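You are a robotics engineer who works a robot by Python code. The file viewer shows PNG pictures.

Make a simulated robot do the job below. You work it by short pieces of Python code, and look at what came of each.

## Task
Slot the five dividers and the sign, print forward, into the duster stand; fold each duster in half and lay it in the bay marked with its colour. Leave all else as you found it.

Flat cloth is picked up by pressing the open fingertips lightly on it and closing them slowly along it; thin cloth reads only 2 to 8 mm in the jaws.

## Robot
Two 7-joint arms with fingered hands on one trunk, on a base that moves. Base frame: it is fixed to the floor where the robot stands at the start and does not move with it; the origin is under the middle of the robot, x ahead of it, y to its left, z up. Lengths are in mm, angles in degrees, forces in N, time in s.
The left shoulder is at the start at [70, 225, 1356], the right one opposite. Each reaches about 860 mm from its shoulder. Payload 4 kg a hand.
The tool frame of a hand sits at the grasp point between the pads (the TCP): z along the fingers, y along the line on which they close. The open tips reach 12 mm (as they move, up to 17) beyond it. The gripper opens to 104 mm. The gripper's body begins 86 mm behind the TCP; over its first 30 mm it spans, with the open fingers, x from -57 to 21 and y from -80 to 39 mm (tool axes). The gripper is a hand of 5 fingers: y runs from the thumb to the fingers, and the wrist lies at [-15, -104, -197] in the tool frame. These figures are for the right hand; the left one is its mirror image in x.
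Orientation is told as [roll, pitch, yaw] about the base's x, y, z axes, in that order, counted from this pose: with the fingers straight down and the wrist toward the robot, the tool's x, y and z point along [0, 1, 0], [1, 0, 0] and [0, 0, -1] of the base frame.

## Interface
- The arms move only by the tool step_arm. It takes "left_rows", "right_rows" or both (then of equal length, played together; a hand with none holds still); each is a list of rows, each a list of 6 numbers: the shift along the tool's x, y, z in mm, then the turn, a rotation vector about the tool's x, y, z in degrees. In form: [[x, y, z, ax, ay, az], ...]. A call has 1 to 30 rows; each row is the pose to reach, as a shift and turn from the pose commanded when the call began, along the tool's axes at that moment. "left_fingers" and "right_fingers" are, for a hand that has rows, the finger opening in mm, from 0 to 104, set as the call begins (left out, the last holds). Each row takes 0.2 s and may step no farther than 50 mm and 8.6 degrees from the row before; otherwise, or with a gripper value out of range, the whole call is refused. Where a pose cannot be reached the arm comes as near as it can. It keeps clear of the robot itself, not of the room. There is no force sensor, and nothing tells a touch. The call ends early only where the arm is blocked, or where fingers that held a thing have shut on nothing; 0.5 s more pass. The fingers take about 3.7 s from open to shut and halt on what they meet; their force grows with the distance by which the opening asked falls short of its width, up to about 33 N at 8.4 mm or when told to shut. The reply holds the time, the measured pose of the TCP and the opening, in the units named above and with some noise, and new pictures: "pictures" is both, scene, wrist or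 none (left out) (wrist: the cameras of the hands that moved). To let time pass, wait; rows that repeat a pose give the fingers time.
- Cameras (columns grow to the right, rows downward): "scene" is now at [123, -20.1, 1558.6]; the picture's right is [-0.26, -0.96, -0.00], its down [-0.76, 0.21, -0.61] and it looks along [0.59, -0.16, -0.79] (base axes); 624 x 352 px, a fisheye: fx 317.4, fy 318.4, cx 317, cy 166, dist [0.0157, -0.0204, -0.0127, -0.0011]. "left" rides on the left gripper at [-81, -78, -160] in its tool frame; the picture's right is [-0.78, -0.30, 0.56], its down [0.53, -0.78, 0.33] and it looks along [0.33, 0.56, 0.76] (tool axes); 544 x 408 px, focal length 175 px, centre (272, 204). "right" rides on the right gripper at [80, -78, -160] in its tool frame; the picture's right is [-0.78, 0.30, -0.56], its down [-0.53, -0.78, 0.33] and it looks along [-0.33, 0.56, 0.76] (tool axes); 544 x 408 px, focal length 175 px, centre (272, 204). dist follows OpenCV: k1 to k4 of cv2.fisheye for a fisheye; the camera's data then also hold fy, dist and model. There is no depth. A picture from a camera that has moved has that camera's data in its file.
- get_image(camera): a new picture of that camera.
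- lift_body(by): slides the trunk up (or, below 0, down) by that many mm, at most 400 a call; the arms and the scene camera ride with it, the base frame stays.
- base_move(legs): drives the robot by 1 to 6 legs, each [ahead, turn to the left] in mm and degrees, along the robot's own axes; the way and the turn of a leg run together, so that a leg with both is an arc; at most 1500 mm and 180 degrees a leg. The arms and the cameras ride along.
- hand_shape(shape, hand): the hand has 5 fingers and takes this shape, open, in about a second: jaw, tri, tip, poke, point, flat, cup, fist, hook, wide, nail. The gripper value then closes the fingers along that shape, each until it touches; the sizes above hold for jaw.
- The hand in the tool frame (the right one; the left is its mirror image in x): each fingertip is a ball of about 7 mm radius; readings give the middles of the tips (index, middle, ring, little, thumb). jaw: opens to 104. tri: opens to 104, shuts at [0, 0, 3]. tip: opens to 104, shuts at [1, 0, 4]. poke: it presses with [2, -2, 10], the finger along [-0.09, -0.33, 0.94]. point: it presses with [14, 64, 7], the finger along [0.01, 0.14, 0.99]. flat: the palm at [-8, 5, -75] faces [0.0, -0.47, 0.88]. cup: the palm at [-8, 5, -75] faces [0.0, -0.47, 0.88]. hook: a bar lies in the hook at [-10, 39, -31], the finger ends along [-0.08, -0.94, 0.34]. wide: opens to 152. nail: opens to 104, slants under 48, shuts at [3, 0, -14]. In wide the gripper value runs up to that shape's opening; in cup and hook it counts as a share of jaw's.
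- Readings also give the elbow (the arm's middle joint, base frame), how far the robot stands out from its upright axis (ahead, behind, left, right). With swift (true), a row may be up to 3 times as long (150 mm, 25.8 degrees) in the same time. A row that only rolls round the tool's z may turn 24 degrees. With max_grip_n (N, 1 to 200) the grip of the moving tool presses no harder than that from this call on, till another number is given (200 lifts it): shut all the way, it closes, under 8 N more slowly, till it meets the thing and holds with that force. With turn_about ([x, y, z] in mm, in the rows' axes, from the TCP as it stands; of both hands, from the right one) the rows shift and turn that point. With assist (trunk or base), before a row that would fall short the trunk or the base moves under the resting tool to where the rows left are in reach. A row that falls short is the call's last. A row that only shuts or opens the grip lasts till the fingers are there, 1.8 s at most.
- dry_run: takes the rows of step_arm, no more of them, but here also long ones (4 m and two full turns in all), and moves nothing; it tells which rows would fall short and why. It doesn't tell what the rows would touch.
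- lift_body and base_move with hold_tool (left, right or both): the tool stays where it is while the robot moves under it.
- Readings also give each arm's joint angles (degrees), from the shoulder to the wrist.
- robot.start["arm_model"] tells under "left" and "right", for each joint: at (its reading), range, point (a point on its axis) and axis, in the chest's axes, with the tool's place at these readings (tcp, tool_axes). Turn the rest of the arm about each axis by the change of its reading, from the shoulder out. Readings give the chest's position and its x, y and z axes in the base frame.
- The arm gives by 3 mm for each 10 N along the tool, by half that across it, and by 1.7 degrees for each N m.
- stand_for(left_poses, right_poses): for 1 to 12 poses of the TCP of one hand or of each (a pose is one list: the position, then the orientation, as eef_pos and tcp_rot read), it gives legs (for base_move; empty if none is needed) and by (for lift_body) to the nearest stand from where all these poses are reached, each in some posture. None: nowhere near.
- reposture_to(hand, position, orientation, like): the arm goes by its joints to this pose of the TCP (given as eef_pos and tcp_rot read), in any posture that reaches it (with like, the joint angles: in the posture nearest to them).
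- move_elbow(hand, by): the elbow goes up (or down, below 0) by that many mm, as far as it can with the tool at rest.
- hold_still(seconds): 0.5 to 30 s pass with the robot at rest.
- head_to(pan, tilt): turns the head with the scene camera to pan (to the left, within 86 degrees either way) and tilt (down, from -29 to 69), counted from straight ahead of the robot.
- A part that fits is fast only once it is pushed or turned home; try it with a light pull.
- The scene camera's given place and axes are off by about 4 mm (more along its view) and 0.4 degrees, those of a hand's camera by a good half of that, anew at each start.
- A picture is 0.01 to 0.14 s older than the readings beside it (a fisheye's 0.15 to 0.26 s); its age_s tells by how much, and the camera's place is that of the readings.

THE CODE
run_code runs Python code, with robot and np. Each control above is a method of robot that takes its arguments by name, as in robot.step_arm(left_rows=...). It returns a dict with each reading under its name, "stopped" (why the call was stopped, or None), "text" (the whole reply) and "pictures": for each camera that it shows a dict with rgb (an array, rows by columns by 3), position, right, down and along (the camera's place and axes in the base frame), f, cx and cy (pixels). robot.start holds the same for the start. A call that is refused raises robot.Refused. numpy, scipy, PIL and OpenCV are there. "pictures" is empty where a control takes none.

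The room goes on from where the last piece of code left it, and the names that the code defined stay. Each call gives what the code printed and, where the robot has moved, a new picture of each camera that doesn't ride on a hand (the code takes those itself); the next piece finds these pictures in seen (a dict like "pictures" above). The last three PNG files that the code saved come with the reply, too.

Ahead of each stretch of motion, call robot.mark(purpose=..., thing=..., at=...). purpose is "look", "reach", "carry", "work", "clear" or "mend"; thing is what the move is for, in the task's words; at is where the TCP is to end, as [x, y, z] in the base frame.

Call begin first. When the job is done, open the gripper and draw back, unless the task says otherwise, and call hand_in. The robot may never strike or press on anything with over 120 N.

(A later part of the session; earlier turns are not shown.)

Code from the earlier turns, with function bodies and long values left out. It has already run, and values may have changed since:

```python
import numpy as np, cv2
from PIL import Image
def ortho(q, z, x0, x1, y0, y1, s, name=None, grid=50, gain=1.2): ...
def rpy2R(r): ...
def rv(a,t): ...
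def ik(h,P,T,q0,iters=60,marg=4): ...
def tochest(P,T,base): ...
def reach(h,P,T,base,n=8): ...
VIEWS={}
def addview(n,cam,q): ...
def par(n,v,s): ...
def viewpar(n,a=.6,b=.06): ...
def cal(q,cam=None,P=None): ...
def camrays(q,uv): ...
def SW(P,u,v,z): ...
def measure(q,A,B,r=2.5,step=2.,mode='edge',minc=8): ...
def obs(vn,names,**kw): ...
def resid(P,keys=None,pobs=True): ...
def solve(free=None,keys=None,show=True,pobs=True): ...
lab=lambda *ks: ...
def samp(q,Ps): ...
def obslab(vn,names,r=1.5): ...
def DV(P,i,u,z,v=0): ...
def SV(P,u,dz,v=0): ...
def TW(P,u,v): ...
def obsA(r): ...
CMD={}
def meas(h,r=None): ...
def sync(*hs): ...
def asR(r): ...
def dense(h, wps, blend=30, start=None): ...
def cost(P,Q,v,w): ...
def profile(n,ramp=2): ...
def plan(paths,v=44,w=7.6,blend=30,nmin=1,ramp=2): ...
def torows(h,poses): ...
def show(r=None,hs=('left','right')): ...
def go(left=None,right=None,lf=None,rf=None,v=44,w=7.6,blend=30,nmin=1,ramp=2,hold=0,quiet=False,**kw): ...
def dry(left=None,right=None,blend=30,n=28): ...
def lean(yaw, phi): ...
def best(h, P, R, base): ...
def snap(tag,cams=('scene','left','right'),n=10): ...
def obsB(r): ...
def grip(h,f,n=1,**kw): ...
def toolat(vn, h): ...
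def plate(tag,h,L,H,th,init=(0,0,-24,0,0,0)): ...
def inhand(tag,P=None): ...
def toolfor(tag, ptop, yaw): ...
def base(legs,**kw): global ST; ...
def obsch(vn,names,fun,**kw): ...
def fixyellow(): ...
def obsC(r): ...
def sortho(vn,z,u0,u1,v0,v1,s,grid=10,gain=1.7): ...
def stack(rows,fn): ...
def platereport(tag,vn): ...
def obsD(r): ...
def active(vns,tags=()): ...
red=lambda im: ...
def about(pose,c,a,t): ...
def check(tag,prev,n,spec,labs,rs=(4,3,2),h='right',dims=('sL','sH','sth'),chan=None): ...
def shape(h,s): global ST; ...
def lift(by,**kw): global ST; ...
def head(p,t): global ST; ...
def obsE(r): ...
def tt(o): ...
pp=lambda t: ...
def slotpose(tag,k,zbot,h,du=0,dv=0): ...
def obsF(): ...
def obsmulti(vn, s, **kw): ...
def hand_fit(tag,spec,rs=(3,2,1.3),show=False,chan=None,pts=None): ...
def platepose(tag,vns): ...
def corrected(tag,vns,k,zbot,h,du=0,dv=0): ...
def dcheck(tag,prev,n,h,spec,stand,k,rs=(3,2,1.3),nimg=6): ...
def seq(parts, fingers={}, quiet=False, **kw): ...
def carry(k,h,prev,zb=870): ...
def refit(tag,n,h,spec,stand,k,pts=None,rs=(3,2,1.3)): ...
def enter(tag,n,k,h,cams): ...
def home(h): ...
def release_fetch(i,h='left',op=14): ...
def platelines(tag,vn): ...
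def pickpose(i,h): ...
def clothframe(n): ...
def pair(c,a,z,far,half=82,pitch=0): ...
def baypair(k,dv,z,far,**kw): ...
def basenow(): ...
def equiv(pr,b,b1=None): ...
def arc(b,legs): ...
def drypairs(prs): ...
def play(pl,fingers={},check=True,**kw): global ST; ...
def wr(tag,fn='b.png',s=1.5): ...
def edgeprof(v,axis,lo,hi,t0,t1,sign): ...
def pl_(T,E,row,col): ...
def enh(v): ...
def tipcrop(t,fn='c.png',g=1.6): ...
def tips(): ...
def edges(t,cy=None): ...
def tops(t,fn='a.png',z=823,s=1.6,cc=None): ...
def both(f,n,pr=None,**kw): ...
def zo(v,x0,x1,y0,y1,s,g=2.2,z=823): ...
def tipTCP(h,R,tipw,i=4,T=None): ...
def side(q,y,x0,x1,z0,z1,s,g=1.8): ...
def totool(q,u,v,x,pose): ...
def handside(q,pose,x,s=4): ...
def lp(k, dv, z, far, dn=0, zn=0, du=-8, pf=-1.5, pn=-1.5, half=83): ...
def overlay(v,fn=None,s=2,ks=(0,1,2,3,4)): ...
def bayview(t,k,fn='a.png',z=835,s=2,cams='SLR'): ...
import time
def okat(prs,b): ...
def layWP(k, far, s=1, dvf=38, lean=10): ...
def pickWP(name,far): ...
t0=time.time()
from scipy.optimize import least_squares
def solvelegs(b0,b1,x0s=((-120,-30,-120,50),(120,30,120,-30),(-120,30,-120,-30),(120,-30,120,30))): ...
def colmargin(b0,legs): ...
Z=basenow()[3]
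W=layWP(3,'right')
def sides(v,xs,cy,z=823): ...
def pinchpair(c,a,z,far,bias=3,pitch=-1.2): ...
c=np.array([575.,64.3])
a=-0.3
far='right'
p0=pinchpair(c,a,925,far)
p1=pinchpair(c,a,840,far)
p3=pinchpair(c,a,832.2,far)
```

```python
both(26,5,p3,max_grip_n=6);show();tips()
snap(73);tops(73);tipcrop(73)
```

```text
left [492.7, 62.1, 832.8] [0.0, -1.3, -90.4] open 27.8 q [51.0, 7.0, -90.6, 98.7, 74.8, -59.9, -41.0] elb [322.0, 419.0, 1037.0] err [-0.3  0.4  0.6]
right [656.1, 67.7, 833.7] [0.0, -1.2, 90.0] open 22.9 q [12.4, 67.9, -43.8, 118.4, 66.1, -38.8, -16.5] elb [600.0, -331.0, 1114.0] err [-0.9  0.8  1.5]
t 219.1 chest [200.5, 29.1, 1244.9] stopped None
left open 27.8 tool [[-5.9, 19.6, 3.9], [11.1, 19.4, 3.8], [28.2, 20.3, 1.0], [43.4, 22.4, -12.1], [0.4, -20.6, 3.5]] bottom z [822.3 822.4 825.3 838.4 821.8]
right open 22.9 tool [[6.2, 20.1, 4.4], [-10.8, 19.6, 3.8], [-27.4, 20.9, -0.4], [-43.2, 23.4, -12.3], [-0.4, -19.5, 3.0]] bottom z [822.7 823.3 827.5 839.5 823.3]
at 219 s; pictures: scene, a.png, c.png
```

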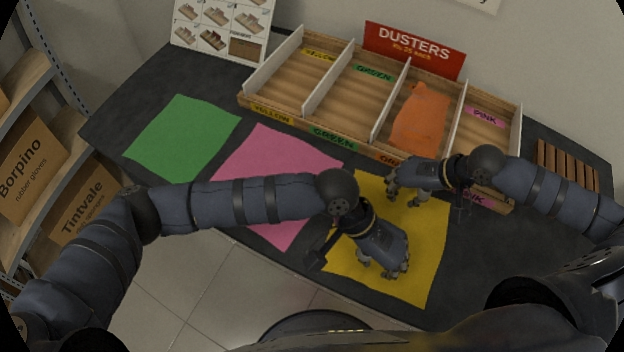

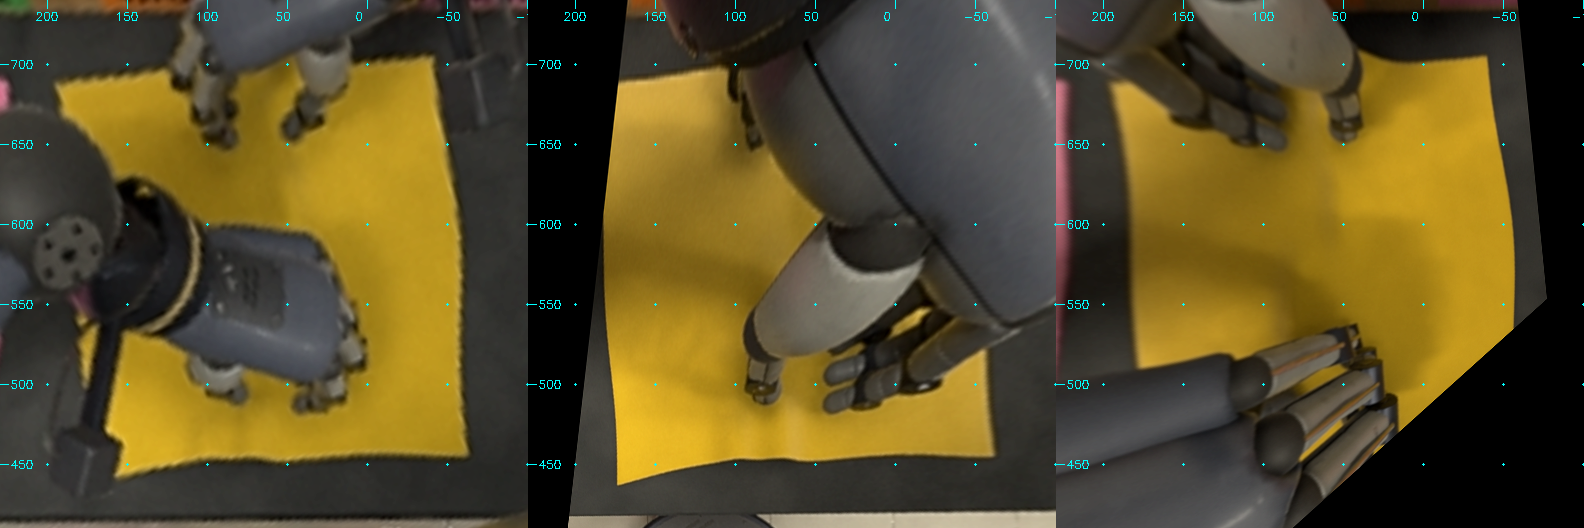

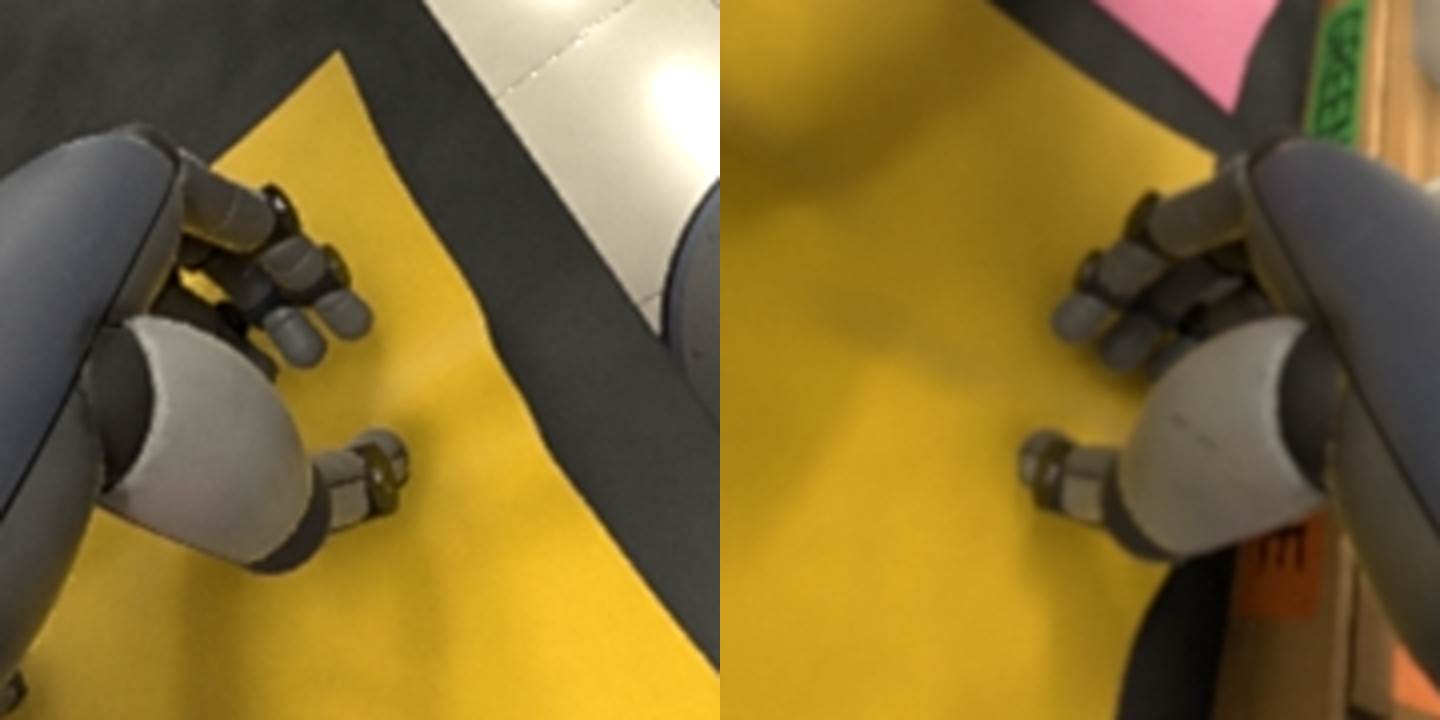

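```python
p3=pinchpair(c,a,832.2,far,pitch=0.8)
play({h:[p3[h]] for h in p3})
both(12,3,p3,max_grip_n=6);show();tips()
snap(74);tops(74);tipcrop(74)
```

```text
left [492.8, 61.9, 832.8] [0.2, 0.5, -90.4] open 15.2 q [51.6, 6.2, -91.2, 99.0, 73.3, -60.8, -39.0] elb [326.0, 417.0, 1039.0] err [-0.2  0.2  0.6]
right [657.1, 67.0, 833.1] [0.0, 0.8, 89.4] open 12.2 q [13.3, 67.0, -43.9, 118.6, 64.1, -41.9, -14.2] elb [601.0, -327.0, 1110.0] err [0.1 0.1 0.9]
t 221.3 chest [200.9, 28.9, 1244.9] stopped None
left open 15.2 tool [[-6.0, 11.2, 3.0], [11.8, 14.8, 3.4], [27.8, 11.4, 0.8], [43.3, 12.0, -11.5], [-1.4, -8.8, 1.6]] bottom z [822.7 822.3 825.  837.3 824.3]
right open 12.2 tool [[6.5, 12.7, 3.6], [-10.4, 12.9, 4.0], [-27.1, 12.7, -0.4], [-43.2, 15.5, -11.5], [0.0, -13.4, 2.8]] bottom z [822.3 821.9 826.3 837.4 823.5]
at 221 s; pictures: scene, a.png, c.png
```

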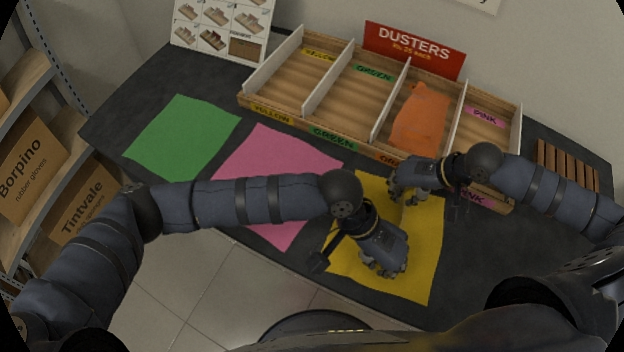

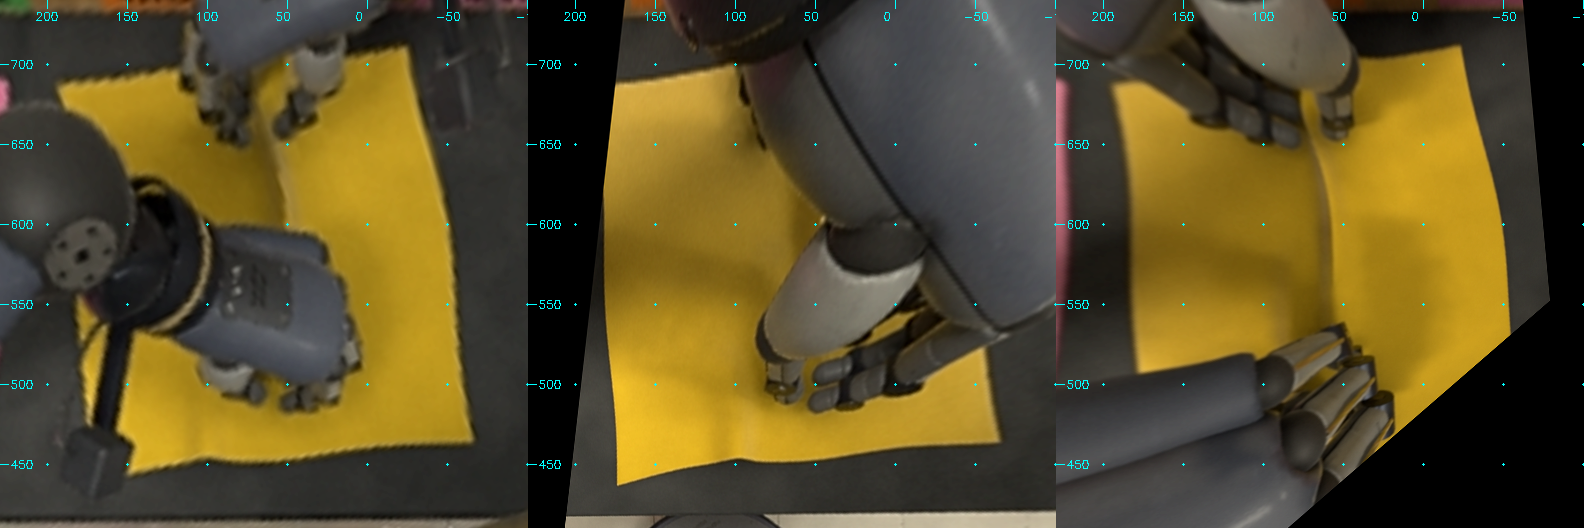

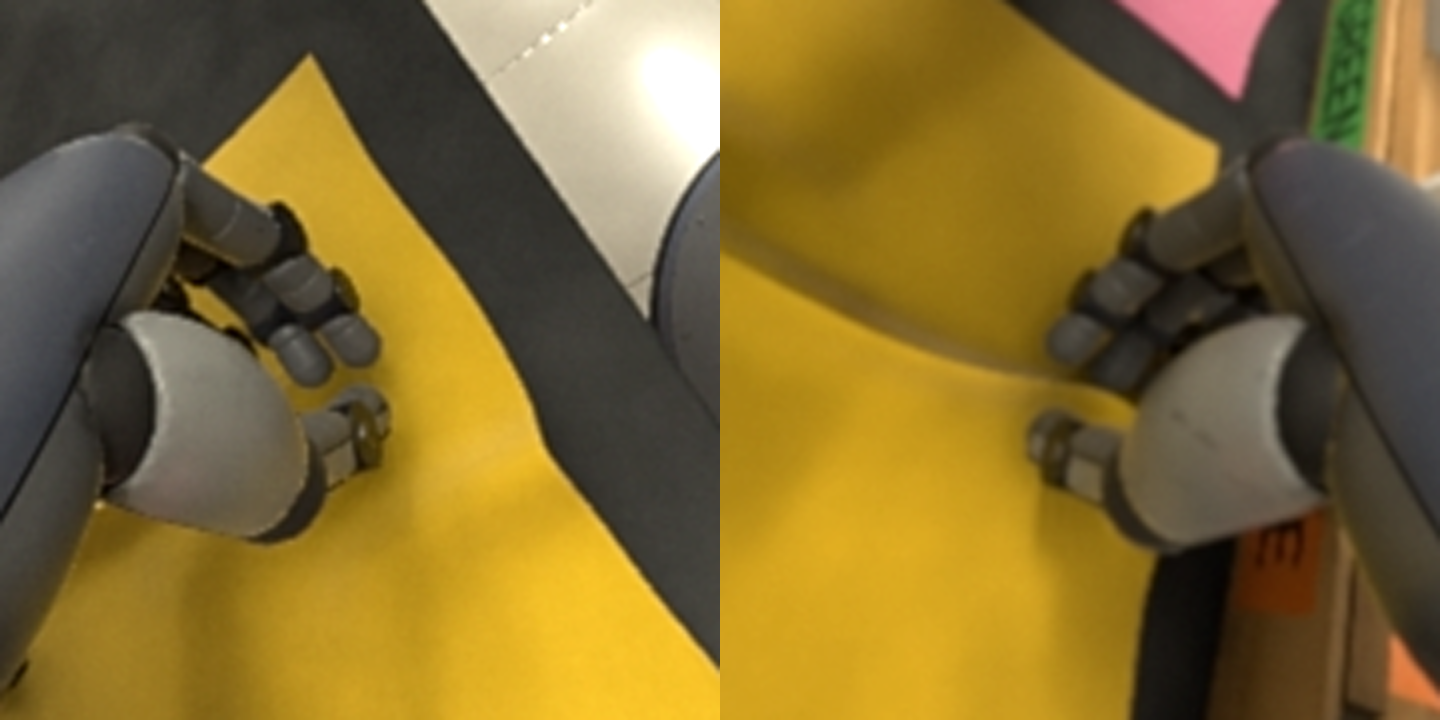

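```python
pR=pinchpair(c,a,832.2,far,pitch=-1)['right']
try: play({'right':[pR]*3},{'right':0},max_grip_n=12)
except RuntimeError as e: print(e)
tips();snap(75);tops(75);tipcrop(75)
```

```text
left open 7.3 tool [[-5.8, 9.7, 3.7], [11.2, 10.8, 3.7], [28.1, 6.0, 0.7], [42.9, 7.4, -12.3], [-0.2, -9.7, 3.4]] bottom z [822.2 822.2 825.3 838.4 822.7]
right open 0.0 tool [[6.1, 3.6, 3.8], [-11.2, 1.4, 4.9], [-28.0, -1.2, 0.3], [-42.6, 0.7, -11.9], [-1.1, -9.2, 3.8]] bottom z [823.1 822.1 826.7 839.  823. ]
at 223 s; pictures: scene, a.png, c.png
```

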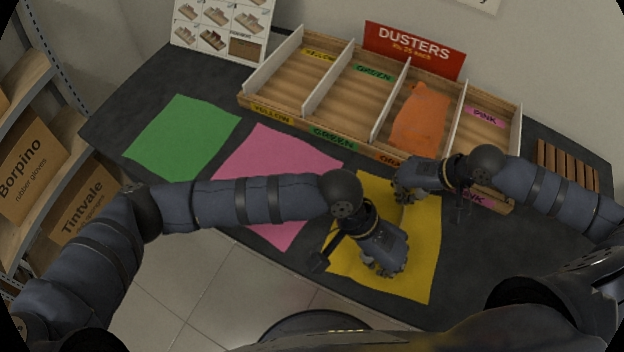

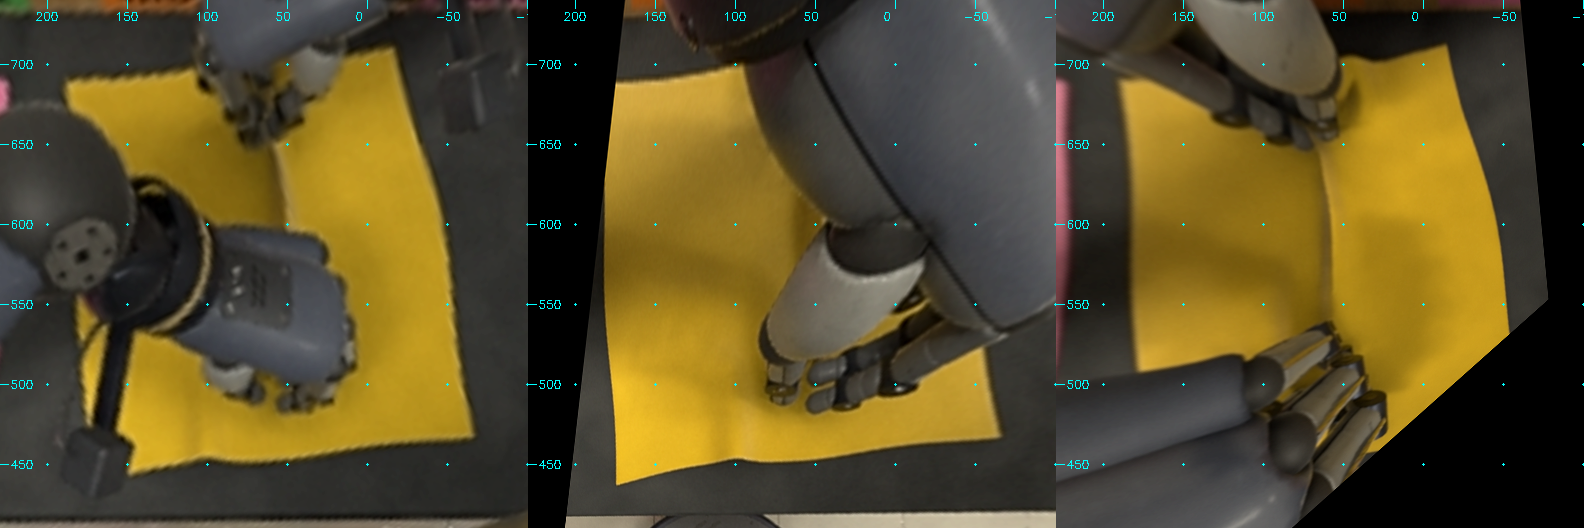

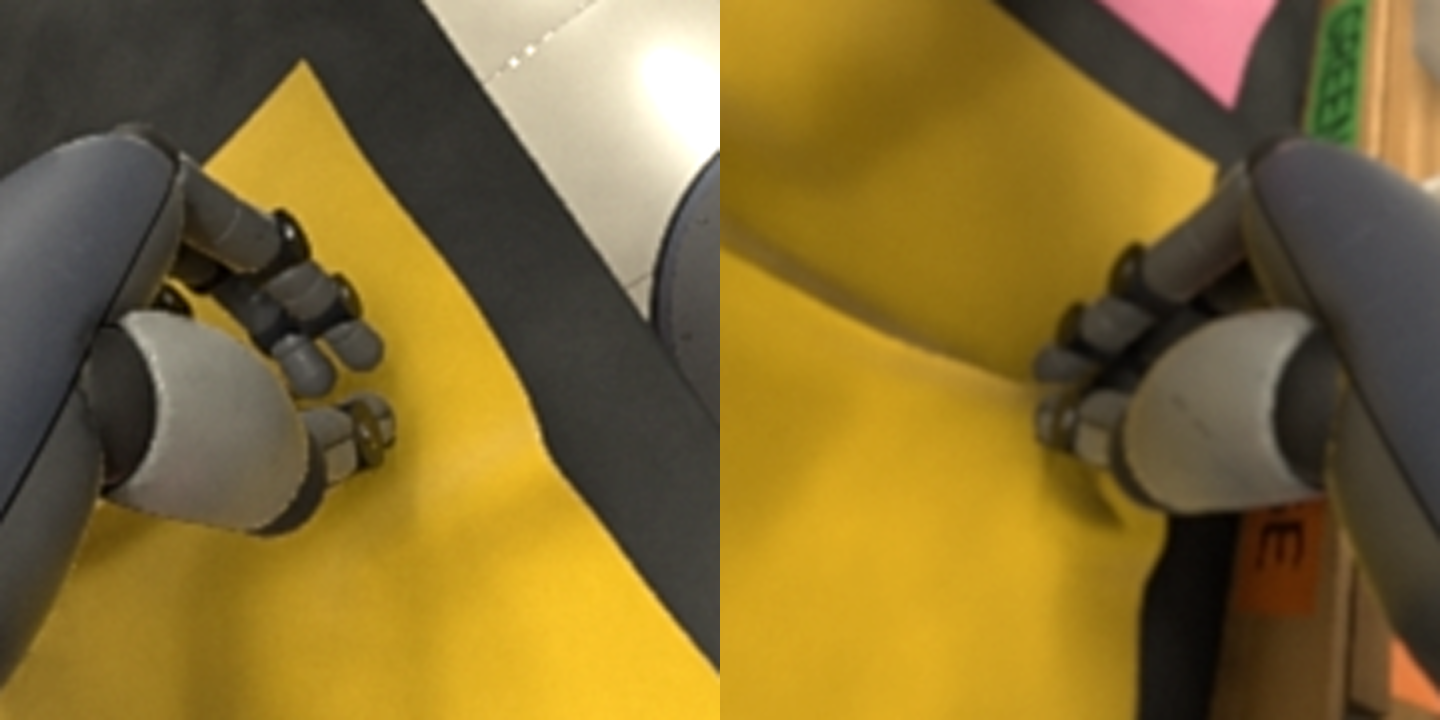

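```python
robot.mark(purpose='mend',thing='yellow duster',at=[492,62,833])
try: go(left=[(CMD['left'][0]+[0,0,40],None)],right=[(CMD['right'][0]+[0,0,40],None)],lf=56,v=8,nmin=6,ramp=2)
except RuntimeError as e: print(e)
tips();snap(76);tops(76);tipcrop(76);wr(76)
```

```text
left [492.6, 62.1, 872.8] [0.0, 1.0, -90.4] open 56.2 q [54.8, 5.9, -88.8, 103.3, 74.8, -64.5, -34.5] elb [337.0, 422.0, 1054.9] err [-0.4  0.4  0.6]
right [656.5, 67.4, 873.2] [-0.2, -0.9, 89.8] open 0.0 q [14.6, 71.3, -41.4, 123.3, 68.0, -42.4, -12.9] elb [605.0, -337.0, 1134.0] err [-0.5  0.5  1. ]
t 224.6 chest [201.0, 28.9, 1244.9] stopped None
left open 56.2 tool [[-6.7, 35.5, 4.1], [10.5, 34.6, 4.1], [27.9, 35.4, 0.5], [42.8, 38.1, -12.0], [0.4, -36.1, 2.8]] bottom z [861.1 861.1 864.7 877.1 863.6]
right open 0.0 tool [[6.8, 4.0, 4.1], [-11.2, 1.4, 4.9], [-28.0, -1.2, 0.3], [-42.6, 0.7, -11.9], [-0.1, -7.6, 4.5]] bottom z [862.1 861.4 866.  878.3 861.6]
at 225 s; pictures: scene, a.png, c.png, b.png
```

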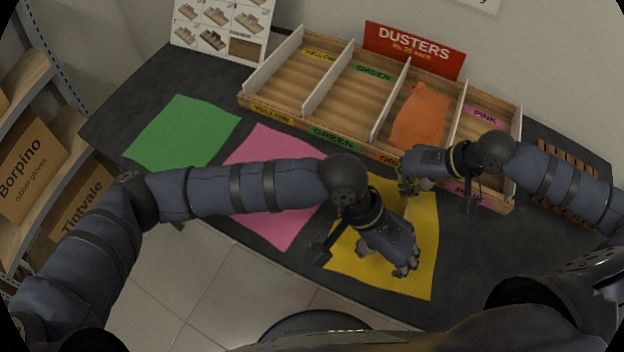

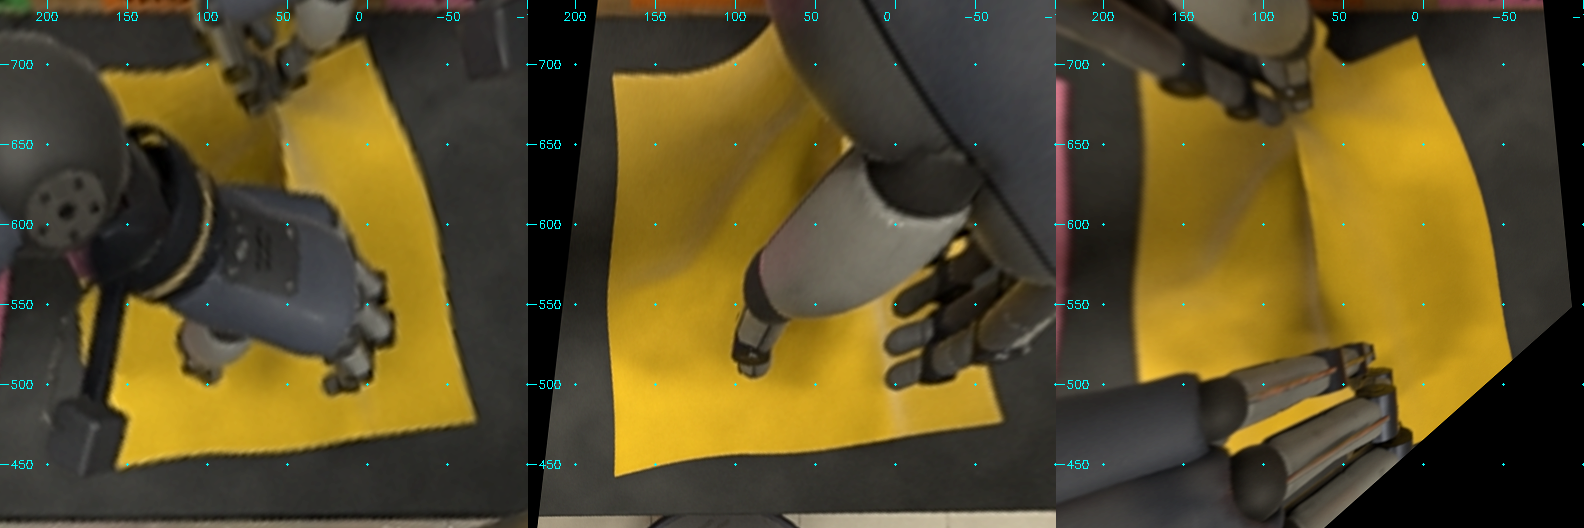

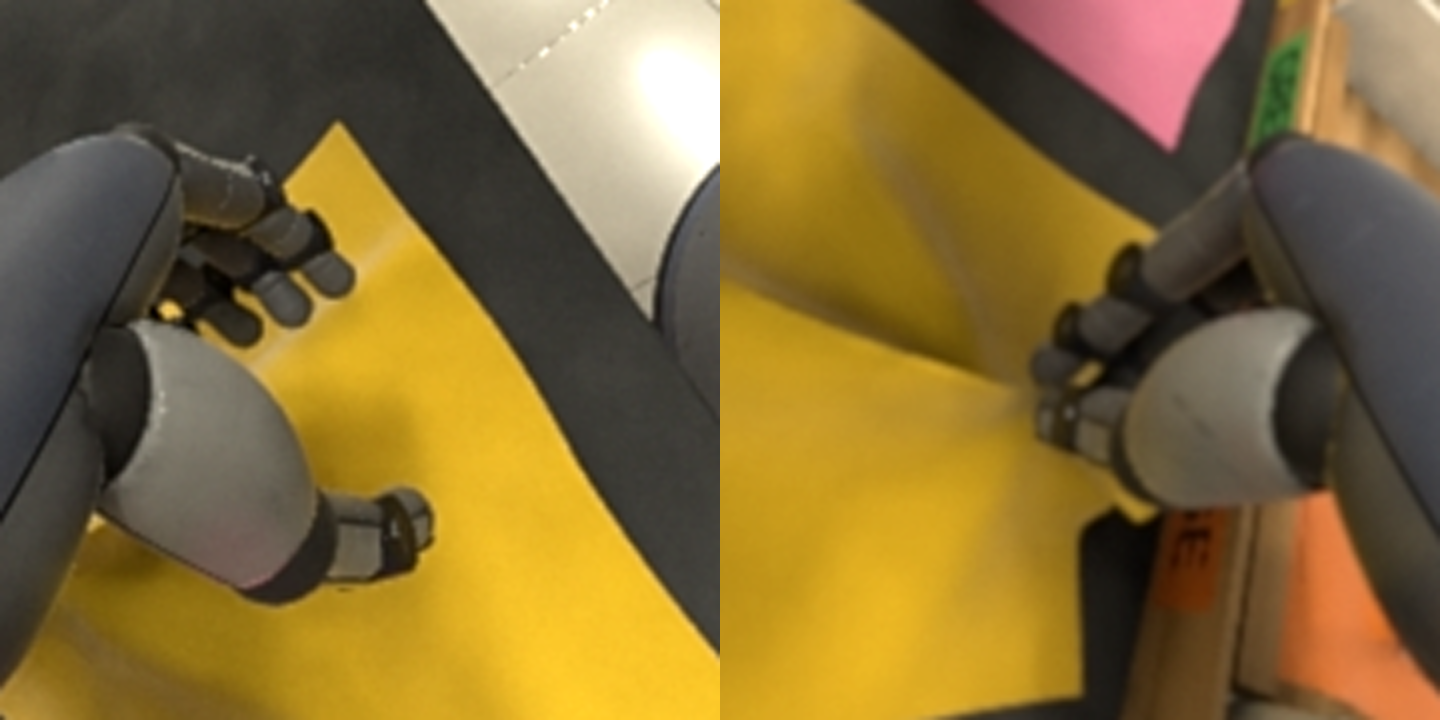

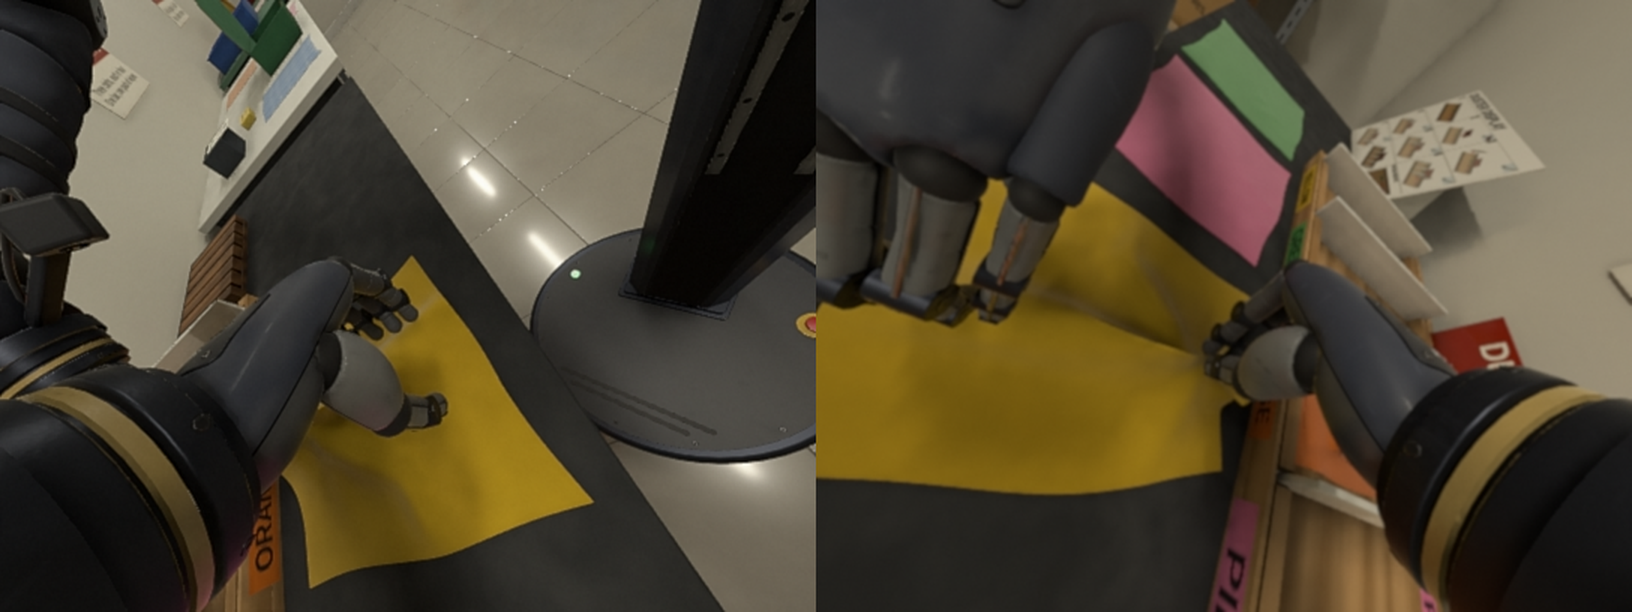

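```python
Rg=rpy2R((0,0,-90+7))@rv([1,0,0],-0.7);ey=Rg[:,1]*[1,1,0]
Pg=np.array([494.,57.,832.0])
seq([({'left':[(Pg+[0,0,8],Rg)]},dict(v=14,ramp=1,nmin=3)),({'left':[(Pg,None)]},dict(v=4,ramp=1))],fingers={'left':52})
tips()
n=9
try: play({'left':[(Pg+ey*16*(i+1)/n,Rg) for i in range(n)]},{'left':16},max_grip_n=6)
except RuntimeError as e: print(e)
show(hs=('left',));tips();snap(77);tops(77);tipcrop(77)
```

```text
left [493.9, 57.4, 833.0] [0.0, -0.5, -83.0] open 52.0 q [49.6, 7.5, -90.6, 101.3, 67.4, -58.6, -30.3] elb [316.0, 418.0, 1031.0] err [-0.1  0.4  1. ]
t 226.4 chest [200.9, 28.9, 1244.9] stopped None
left open 52.0 tool [[-5.5, 33.8, 4.1], [10.9, 33.0, 2.8], [28.5, 34.5, -0.1], [42.7, 34.4, -11.0], [0.5, -33.3, 2.9]] bottom z [822.2 823.5 826.4 837.3 822.8]
right open 0.0 tool [[6.8, 4.0, 4.1], [-11.2, 1.4, 4.9], [-28.0, -1.2, 0.3], [-42.6, 0.7, -11.9], [-0.1, -7.6, 4.5]] bottom z [861.7 861.  865.6 877.9 861.2]
left [495.1, 41.4, 832.3] [0.0, -0.5, -83.1] open 13.1 q [49.1, 5.1, -91.1, 100.1, 66.1, -58.7, -28.8] elb [323.0, 406.0, 1028.0] err [-0.8  0.3  0.3]
t 228.7 chest [200.9, 28.9, 1244.9] stopped None
left open 13.1 tool [[-6.0, 10.6, 3.0], [11.0, 10.0, 3.5], [28.0, 6.8, 0.1], [42.4, 7.8, -12.2], [0.1, -12.7, 1.5]] bottom z [822.4 821.9 825.3 837.6 823.7]
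right open 0.0 tool [[6.8, 4.0, 4.1], [-11.2, 1.4, 4.9], [-28.0, -1.2, 0.3], [-42.6, 0.7, -11.9], [-0.1, -7.6, 4.5]] bottom z [861.7 861.  865.6 877.9 861.2]
at 229 s; pictures: scene, a.png, c.png
```

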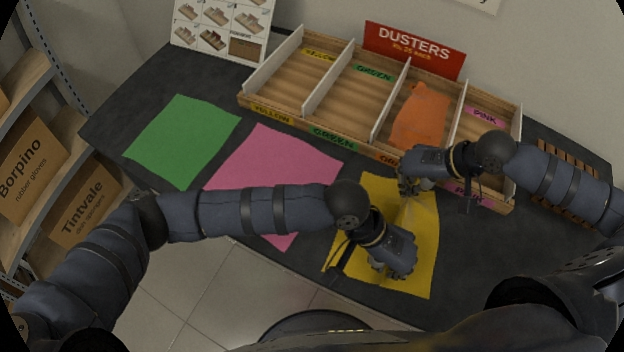

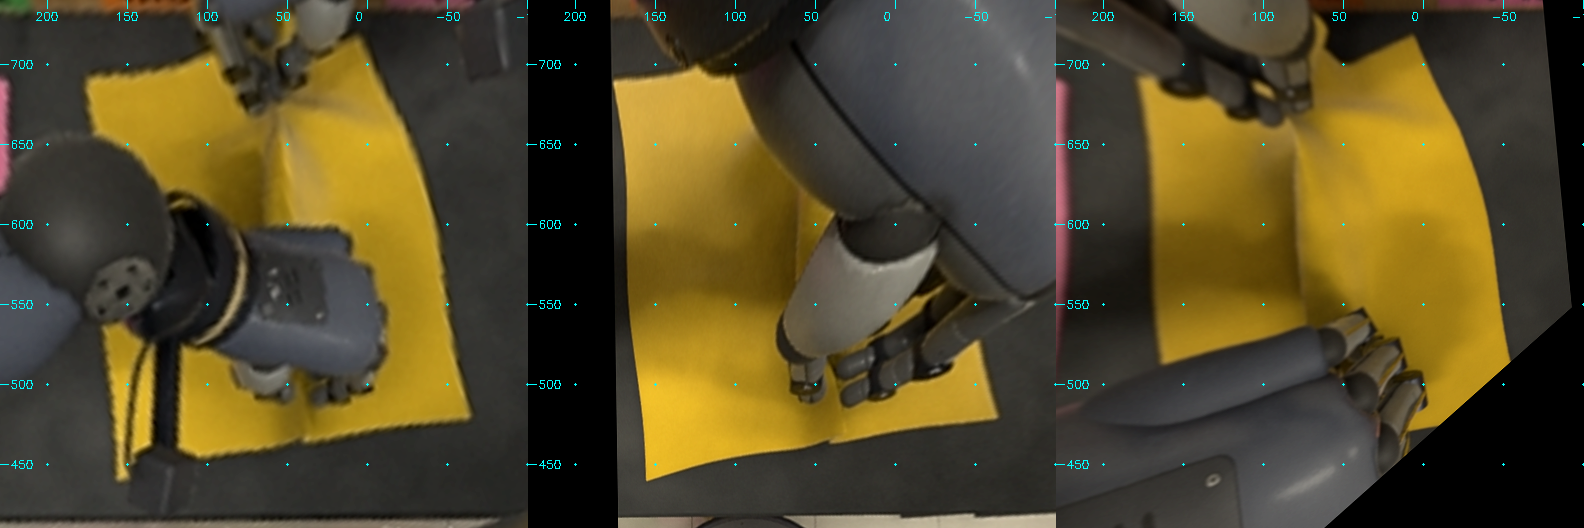

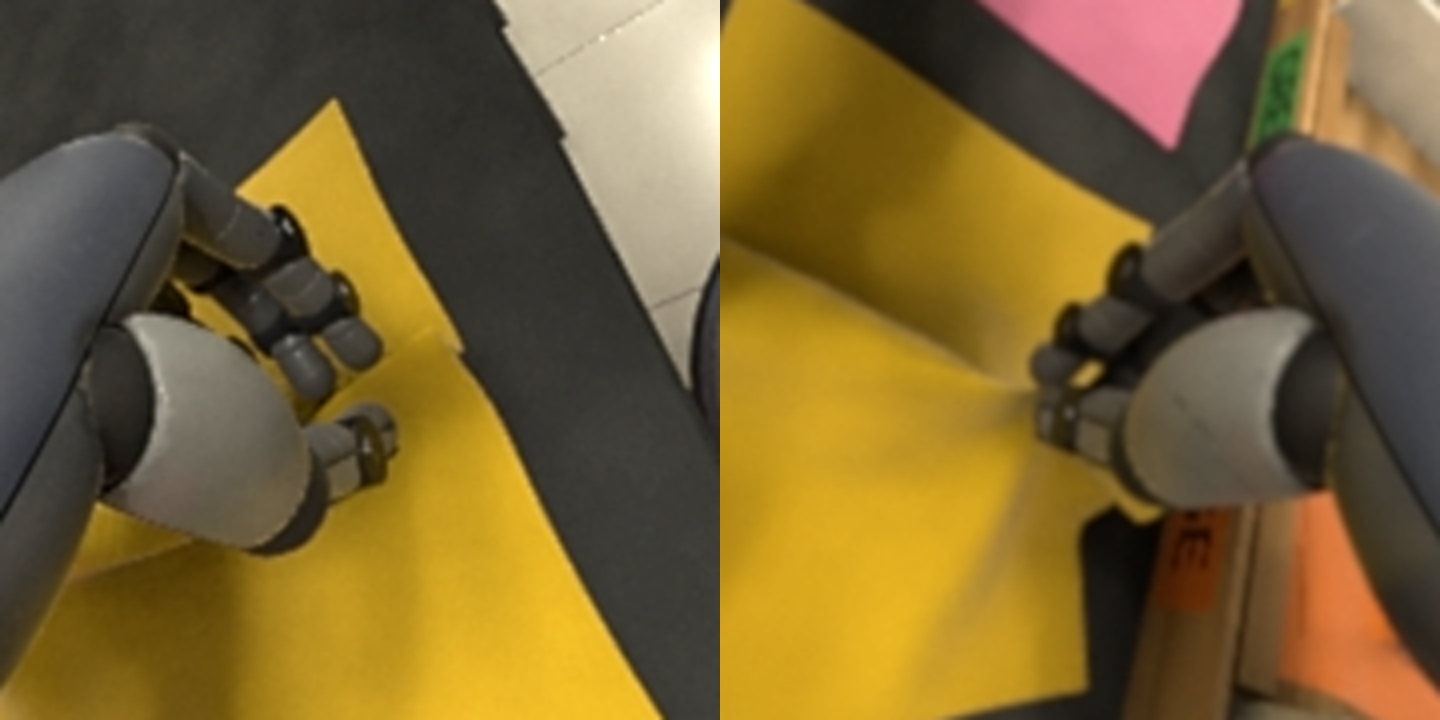

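```python
Rg2=rpy2R((0,0,-90+7))@rv([1,0,0],-3.5);P=CMD['left'][0]+[0,0,-.3]
try: play({'left':[(P+ey*d,Rg2) for d in(1,2.5,4,4)]},{'left':0},max_grip_n=12)
except RuntimeError as e: print(e)
show(hs=('left',));tips();snap(78);tops(78);tipcrop(78)
```

```text
left [496.3, 37.5, 832.5] [0.2, -3.6, -83.1] open 5.5 q [47.9, 6.1, -90.3, 99.9, 67.6, -56.3, -31.5] elb [316.0, 408.0, 1023.0] err [-0.1  0.3  0.8]
t 229.7 chest [200.9, 29.0, 1244.9] stopped None
left open 5.5 tool [[-5.6, 7.5, 2.6], [11.0, 4.9, 1.6], [27.9, 3.5, -0.5], [43.3, 4.9, -12.3], [0.4, -5.7, 1.8]] bottom z [823.4 824.2 826.3 838.2 823.3]
right open 0.0 tool [[6.8, 4.0, 4.1], [-11.2, 1.4, 4.9], [-28.0, -1.2, 0.3], [-42.6, 0.7, -11.9], [-0.1, -7.6, 4.5]] bottom z [861.7 861.  865.6 877.9 861.2]
at 230 s; pictures: scene, a.png, c.png
```

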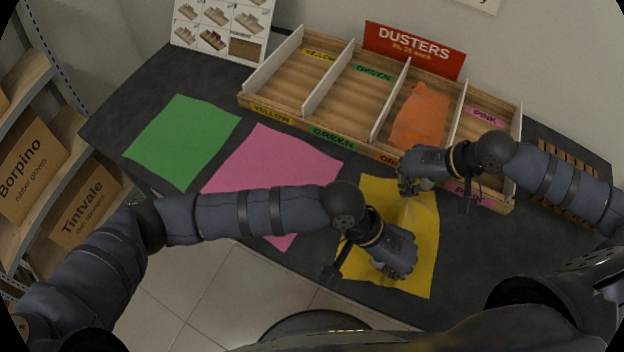

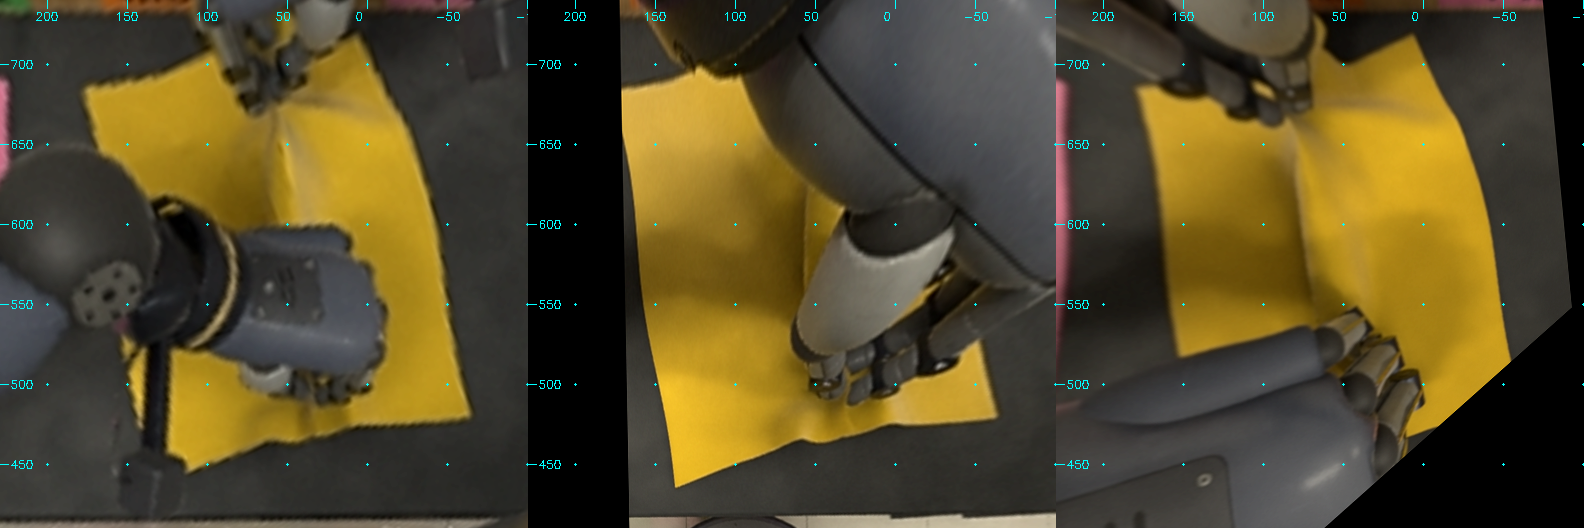

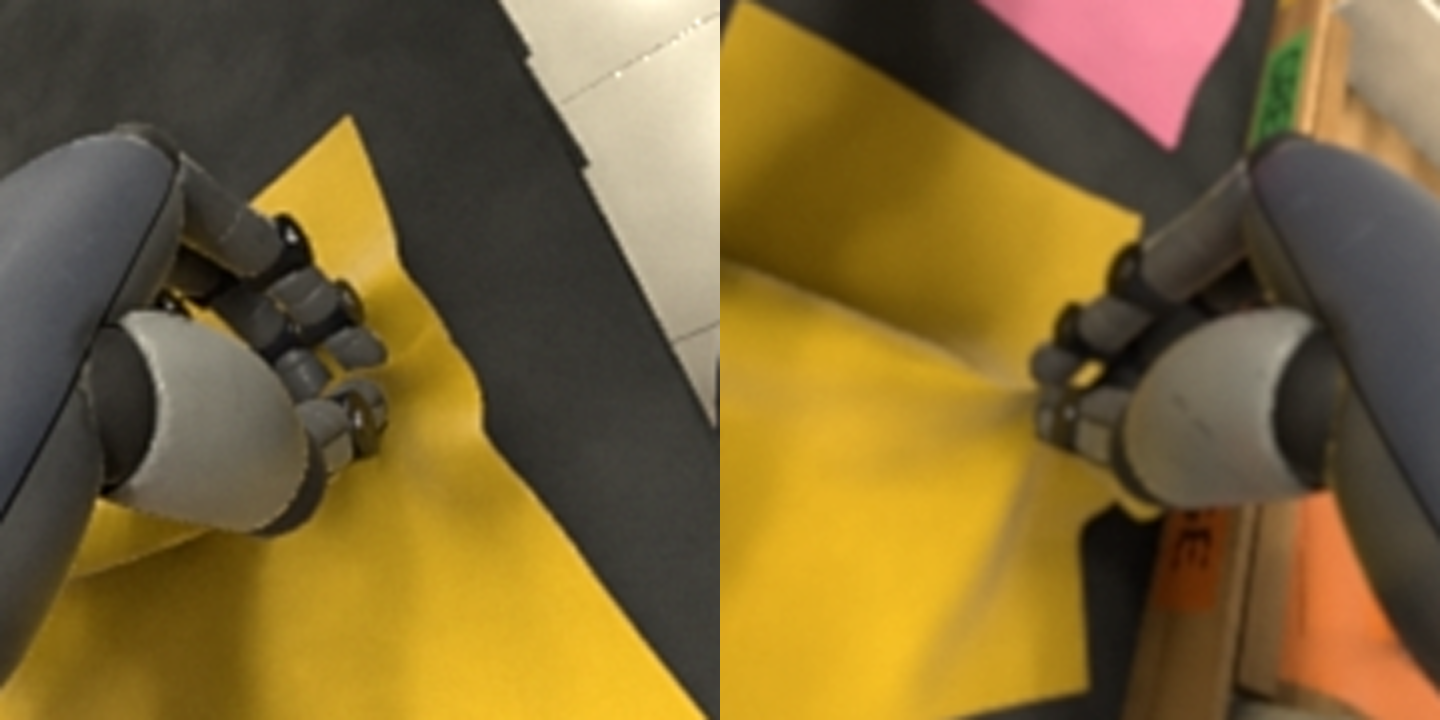

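```python
robot.mark(purpose='work',thing='yellow duster',at=[657,66,1035])
Rl=rpy2R((0,0,-90+7))@rv([1,0,0],-1.5);Rr=rpy2R((0,0,90+4))@rv([1,0,0],-1.5)
try: go(left=[([495,40,885],Rl)],right=[([657,66,888],Rr)],v=14,ramp=1)
except RuntimeError as e: print(e)
tips();snap(79);tops(79);tipcrop(79);wr(79)
```

```text
left [494.7, 40.4, 885.5] [0.1, -1.5, -83.0] open 4.0 q [52.7, 5.1, -87.4, 106.0, 68.6, -62.8, -24.2] elb [334.0, 414.0, 1046.0] err [-0.3  0.4  0.5]
right [656.7, 66.7, 888.6] [0.1, -1.2, 93.8] open 0.0 q [16.7, 72.4, -40.9, 123.4, 75.1, -44.2, -19.7] elb [609.0, -337.0, 1142.0] err [-0.3  0.7  0.6]
t 231.1 chest [201.1, 28.8, 1244.9] stopped None
left open 4.0 tool [[-6.1, 7.2, 3.8], [9.9, 4.5, 3.3], [28.3, 2.1, 0.1], [43.3, 3.6, -11.4], [0.4, -5.7, 1.8]] bottom z [874.9 875.3 878.5 890.1 876.6]
right open 0.0 tool [[6.8, 4.0, 4.1], [-11.2, 1.4, 4.9], [-28.0, -1.2, 0.3], [-42.6, 0.7, -11.9], [-0.1, -7.6, 4.5]] bottom z [877.6 876.7 881.2 893.4 876.9]
at 232 s; pictures: scene, a.png, c.png, b.png
```

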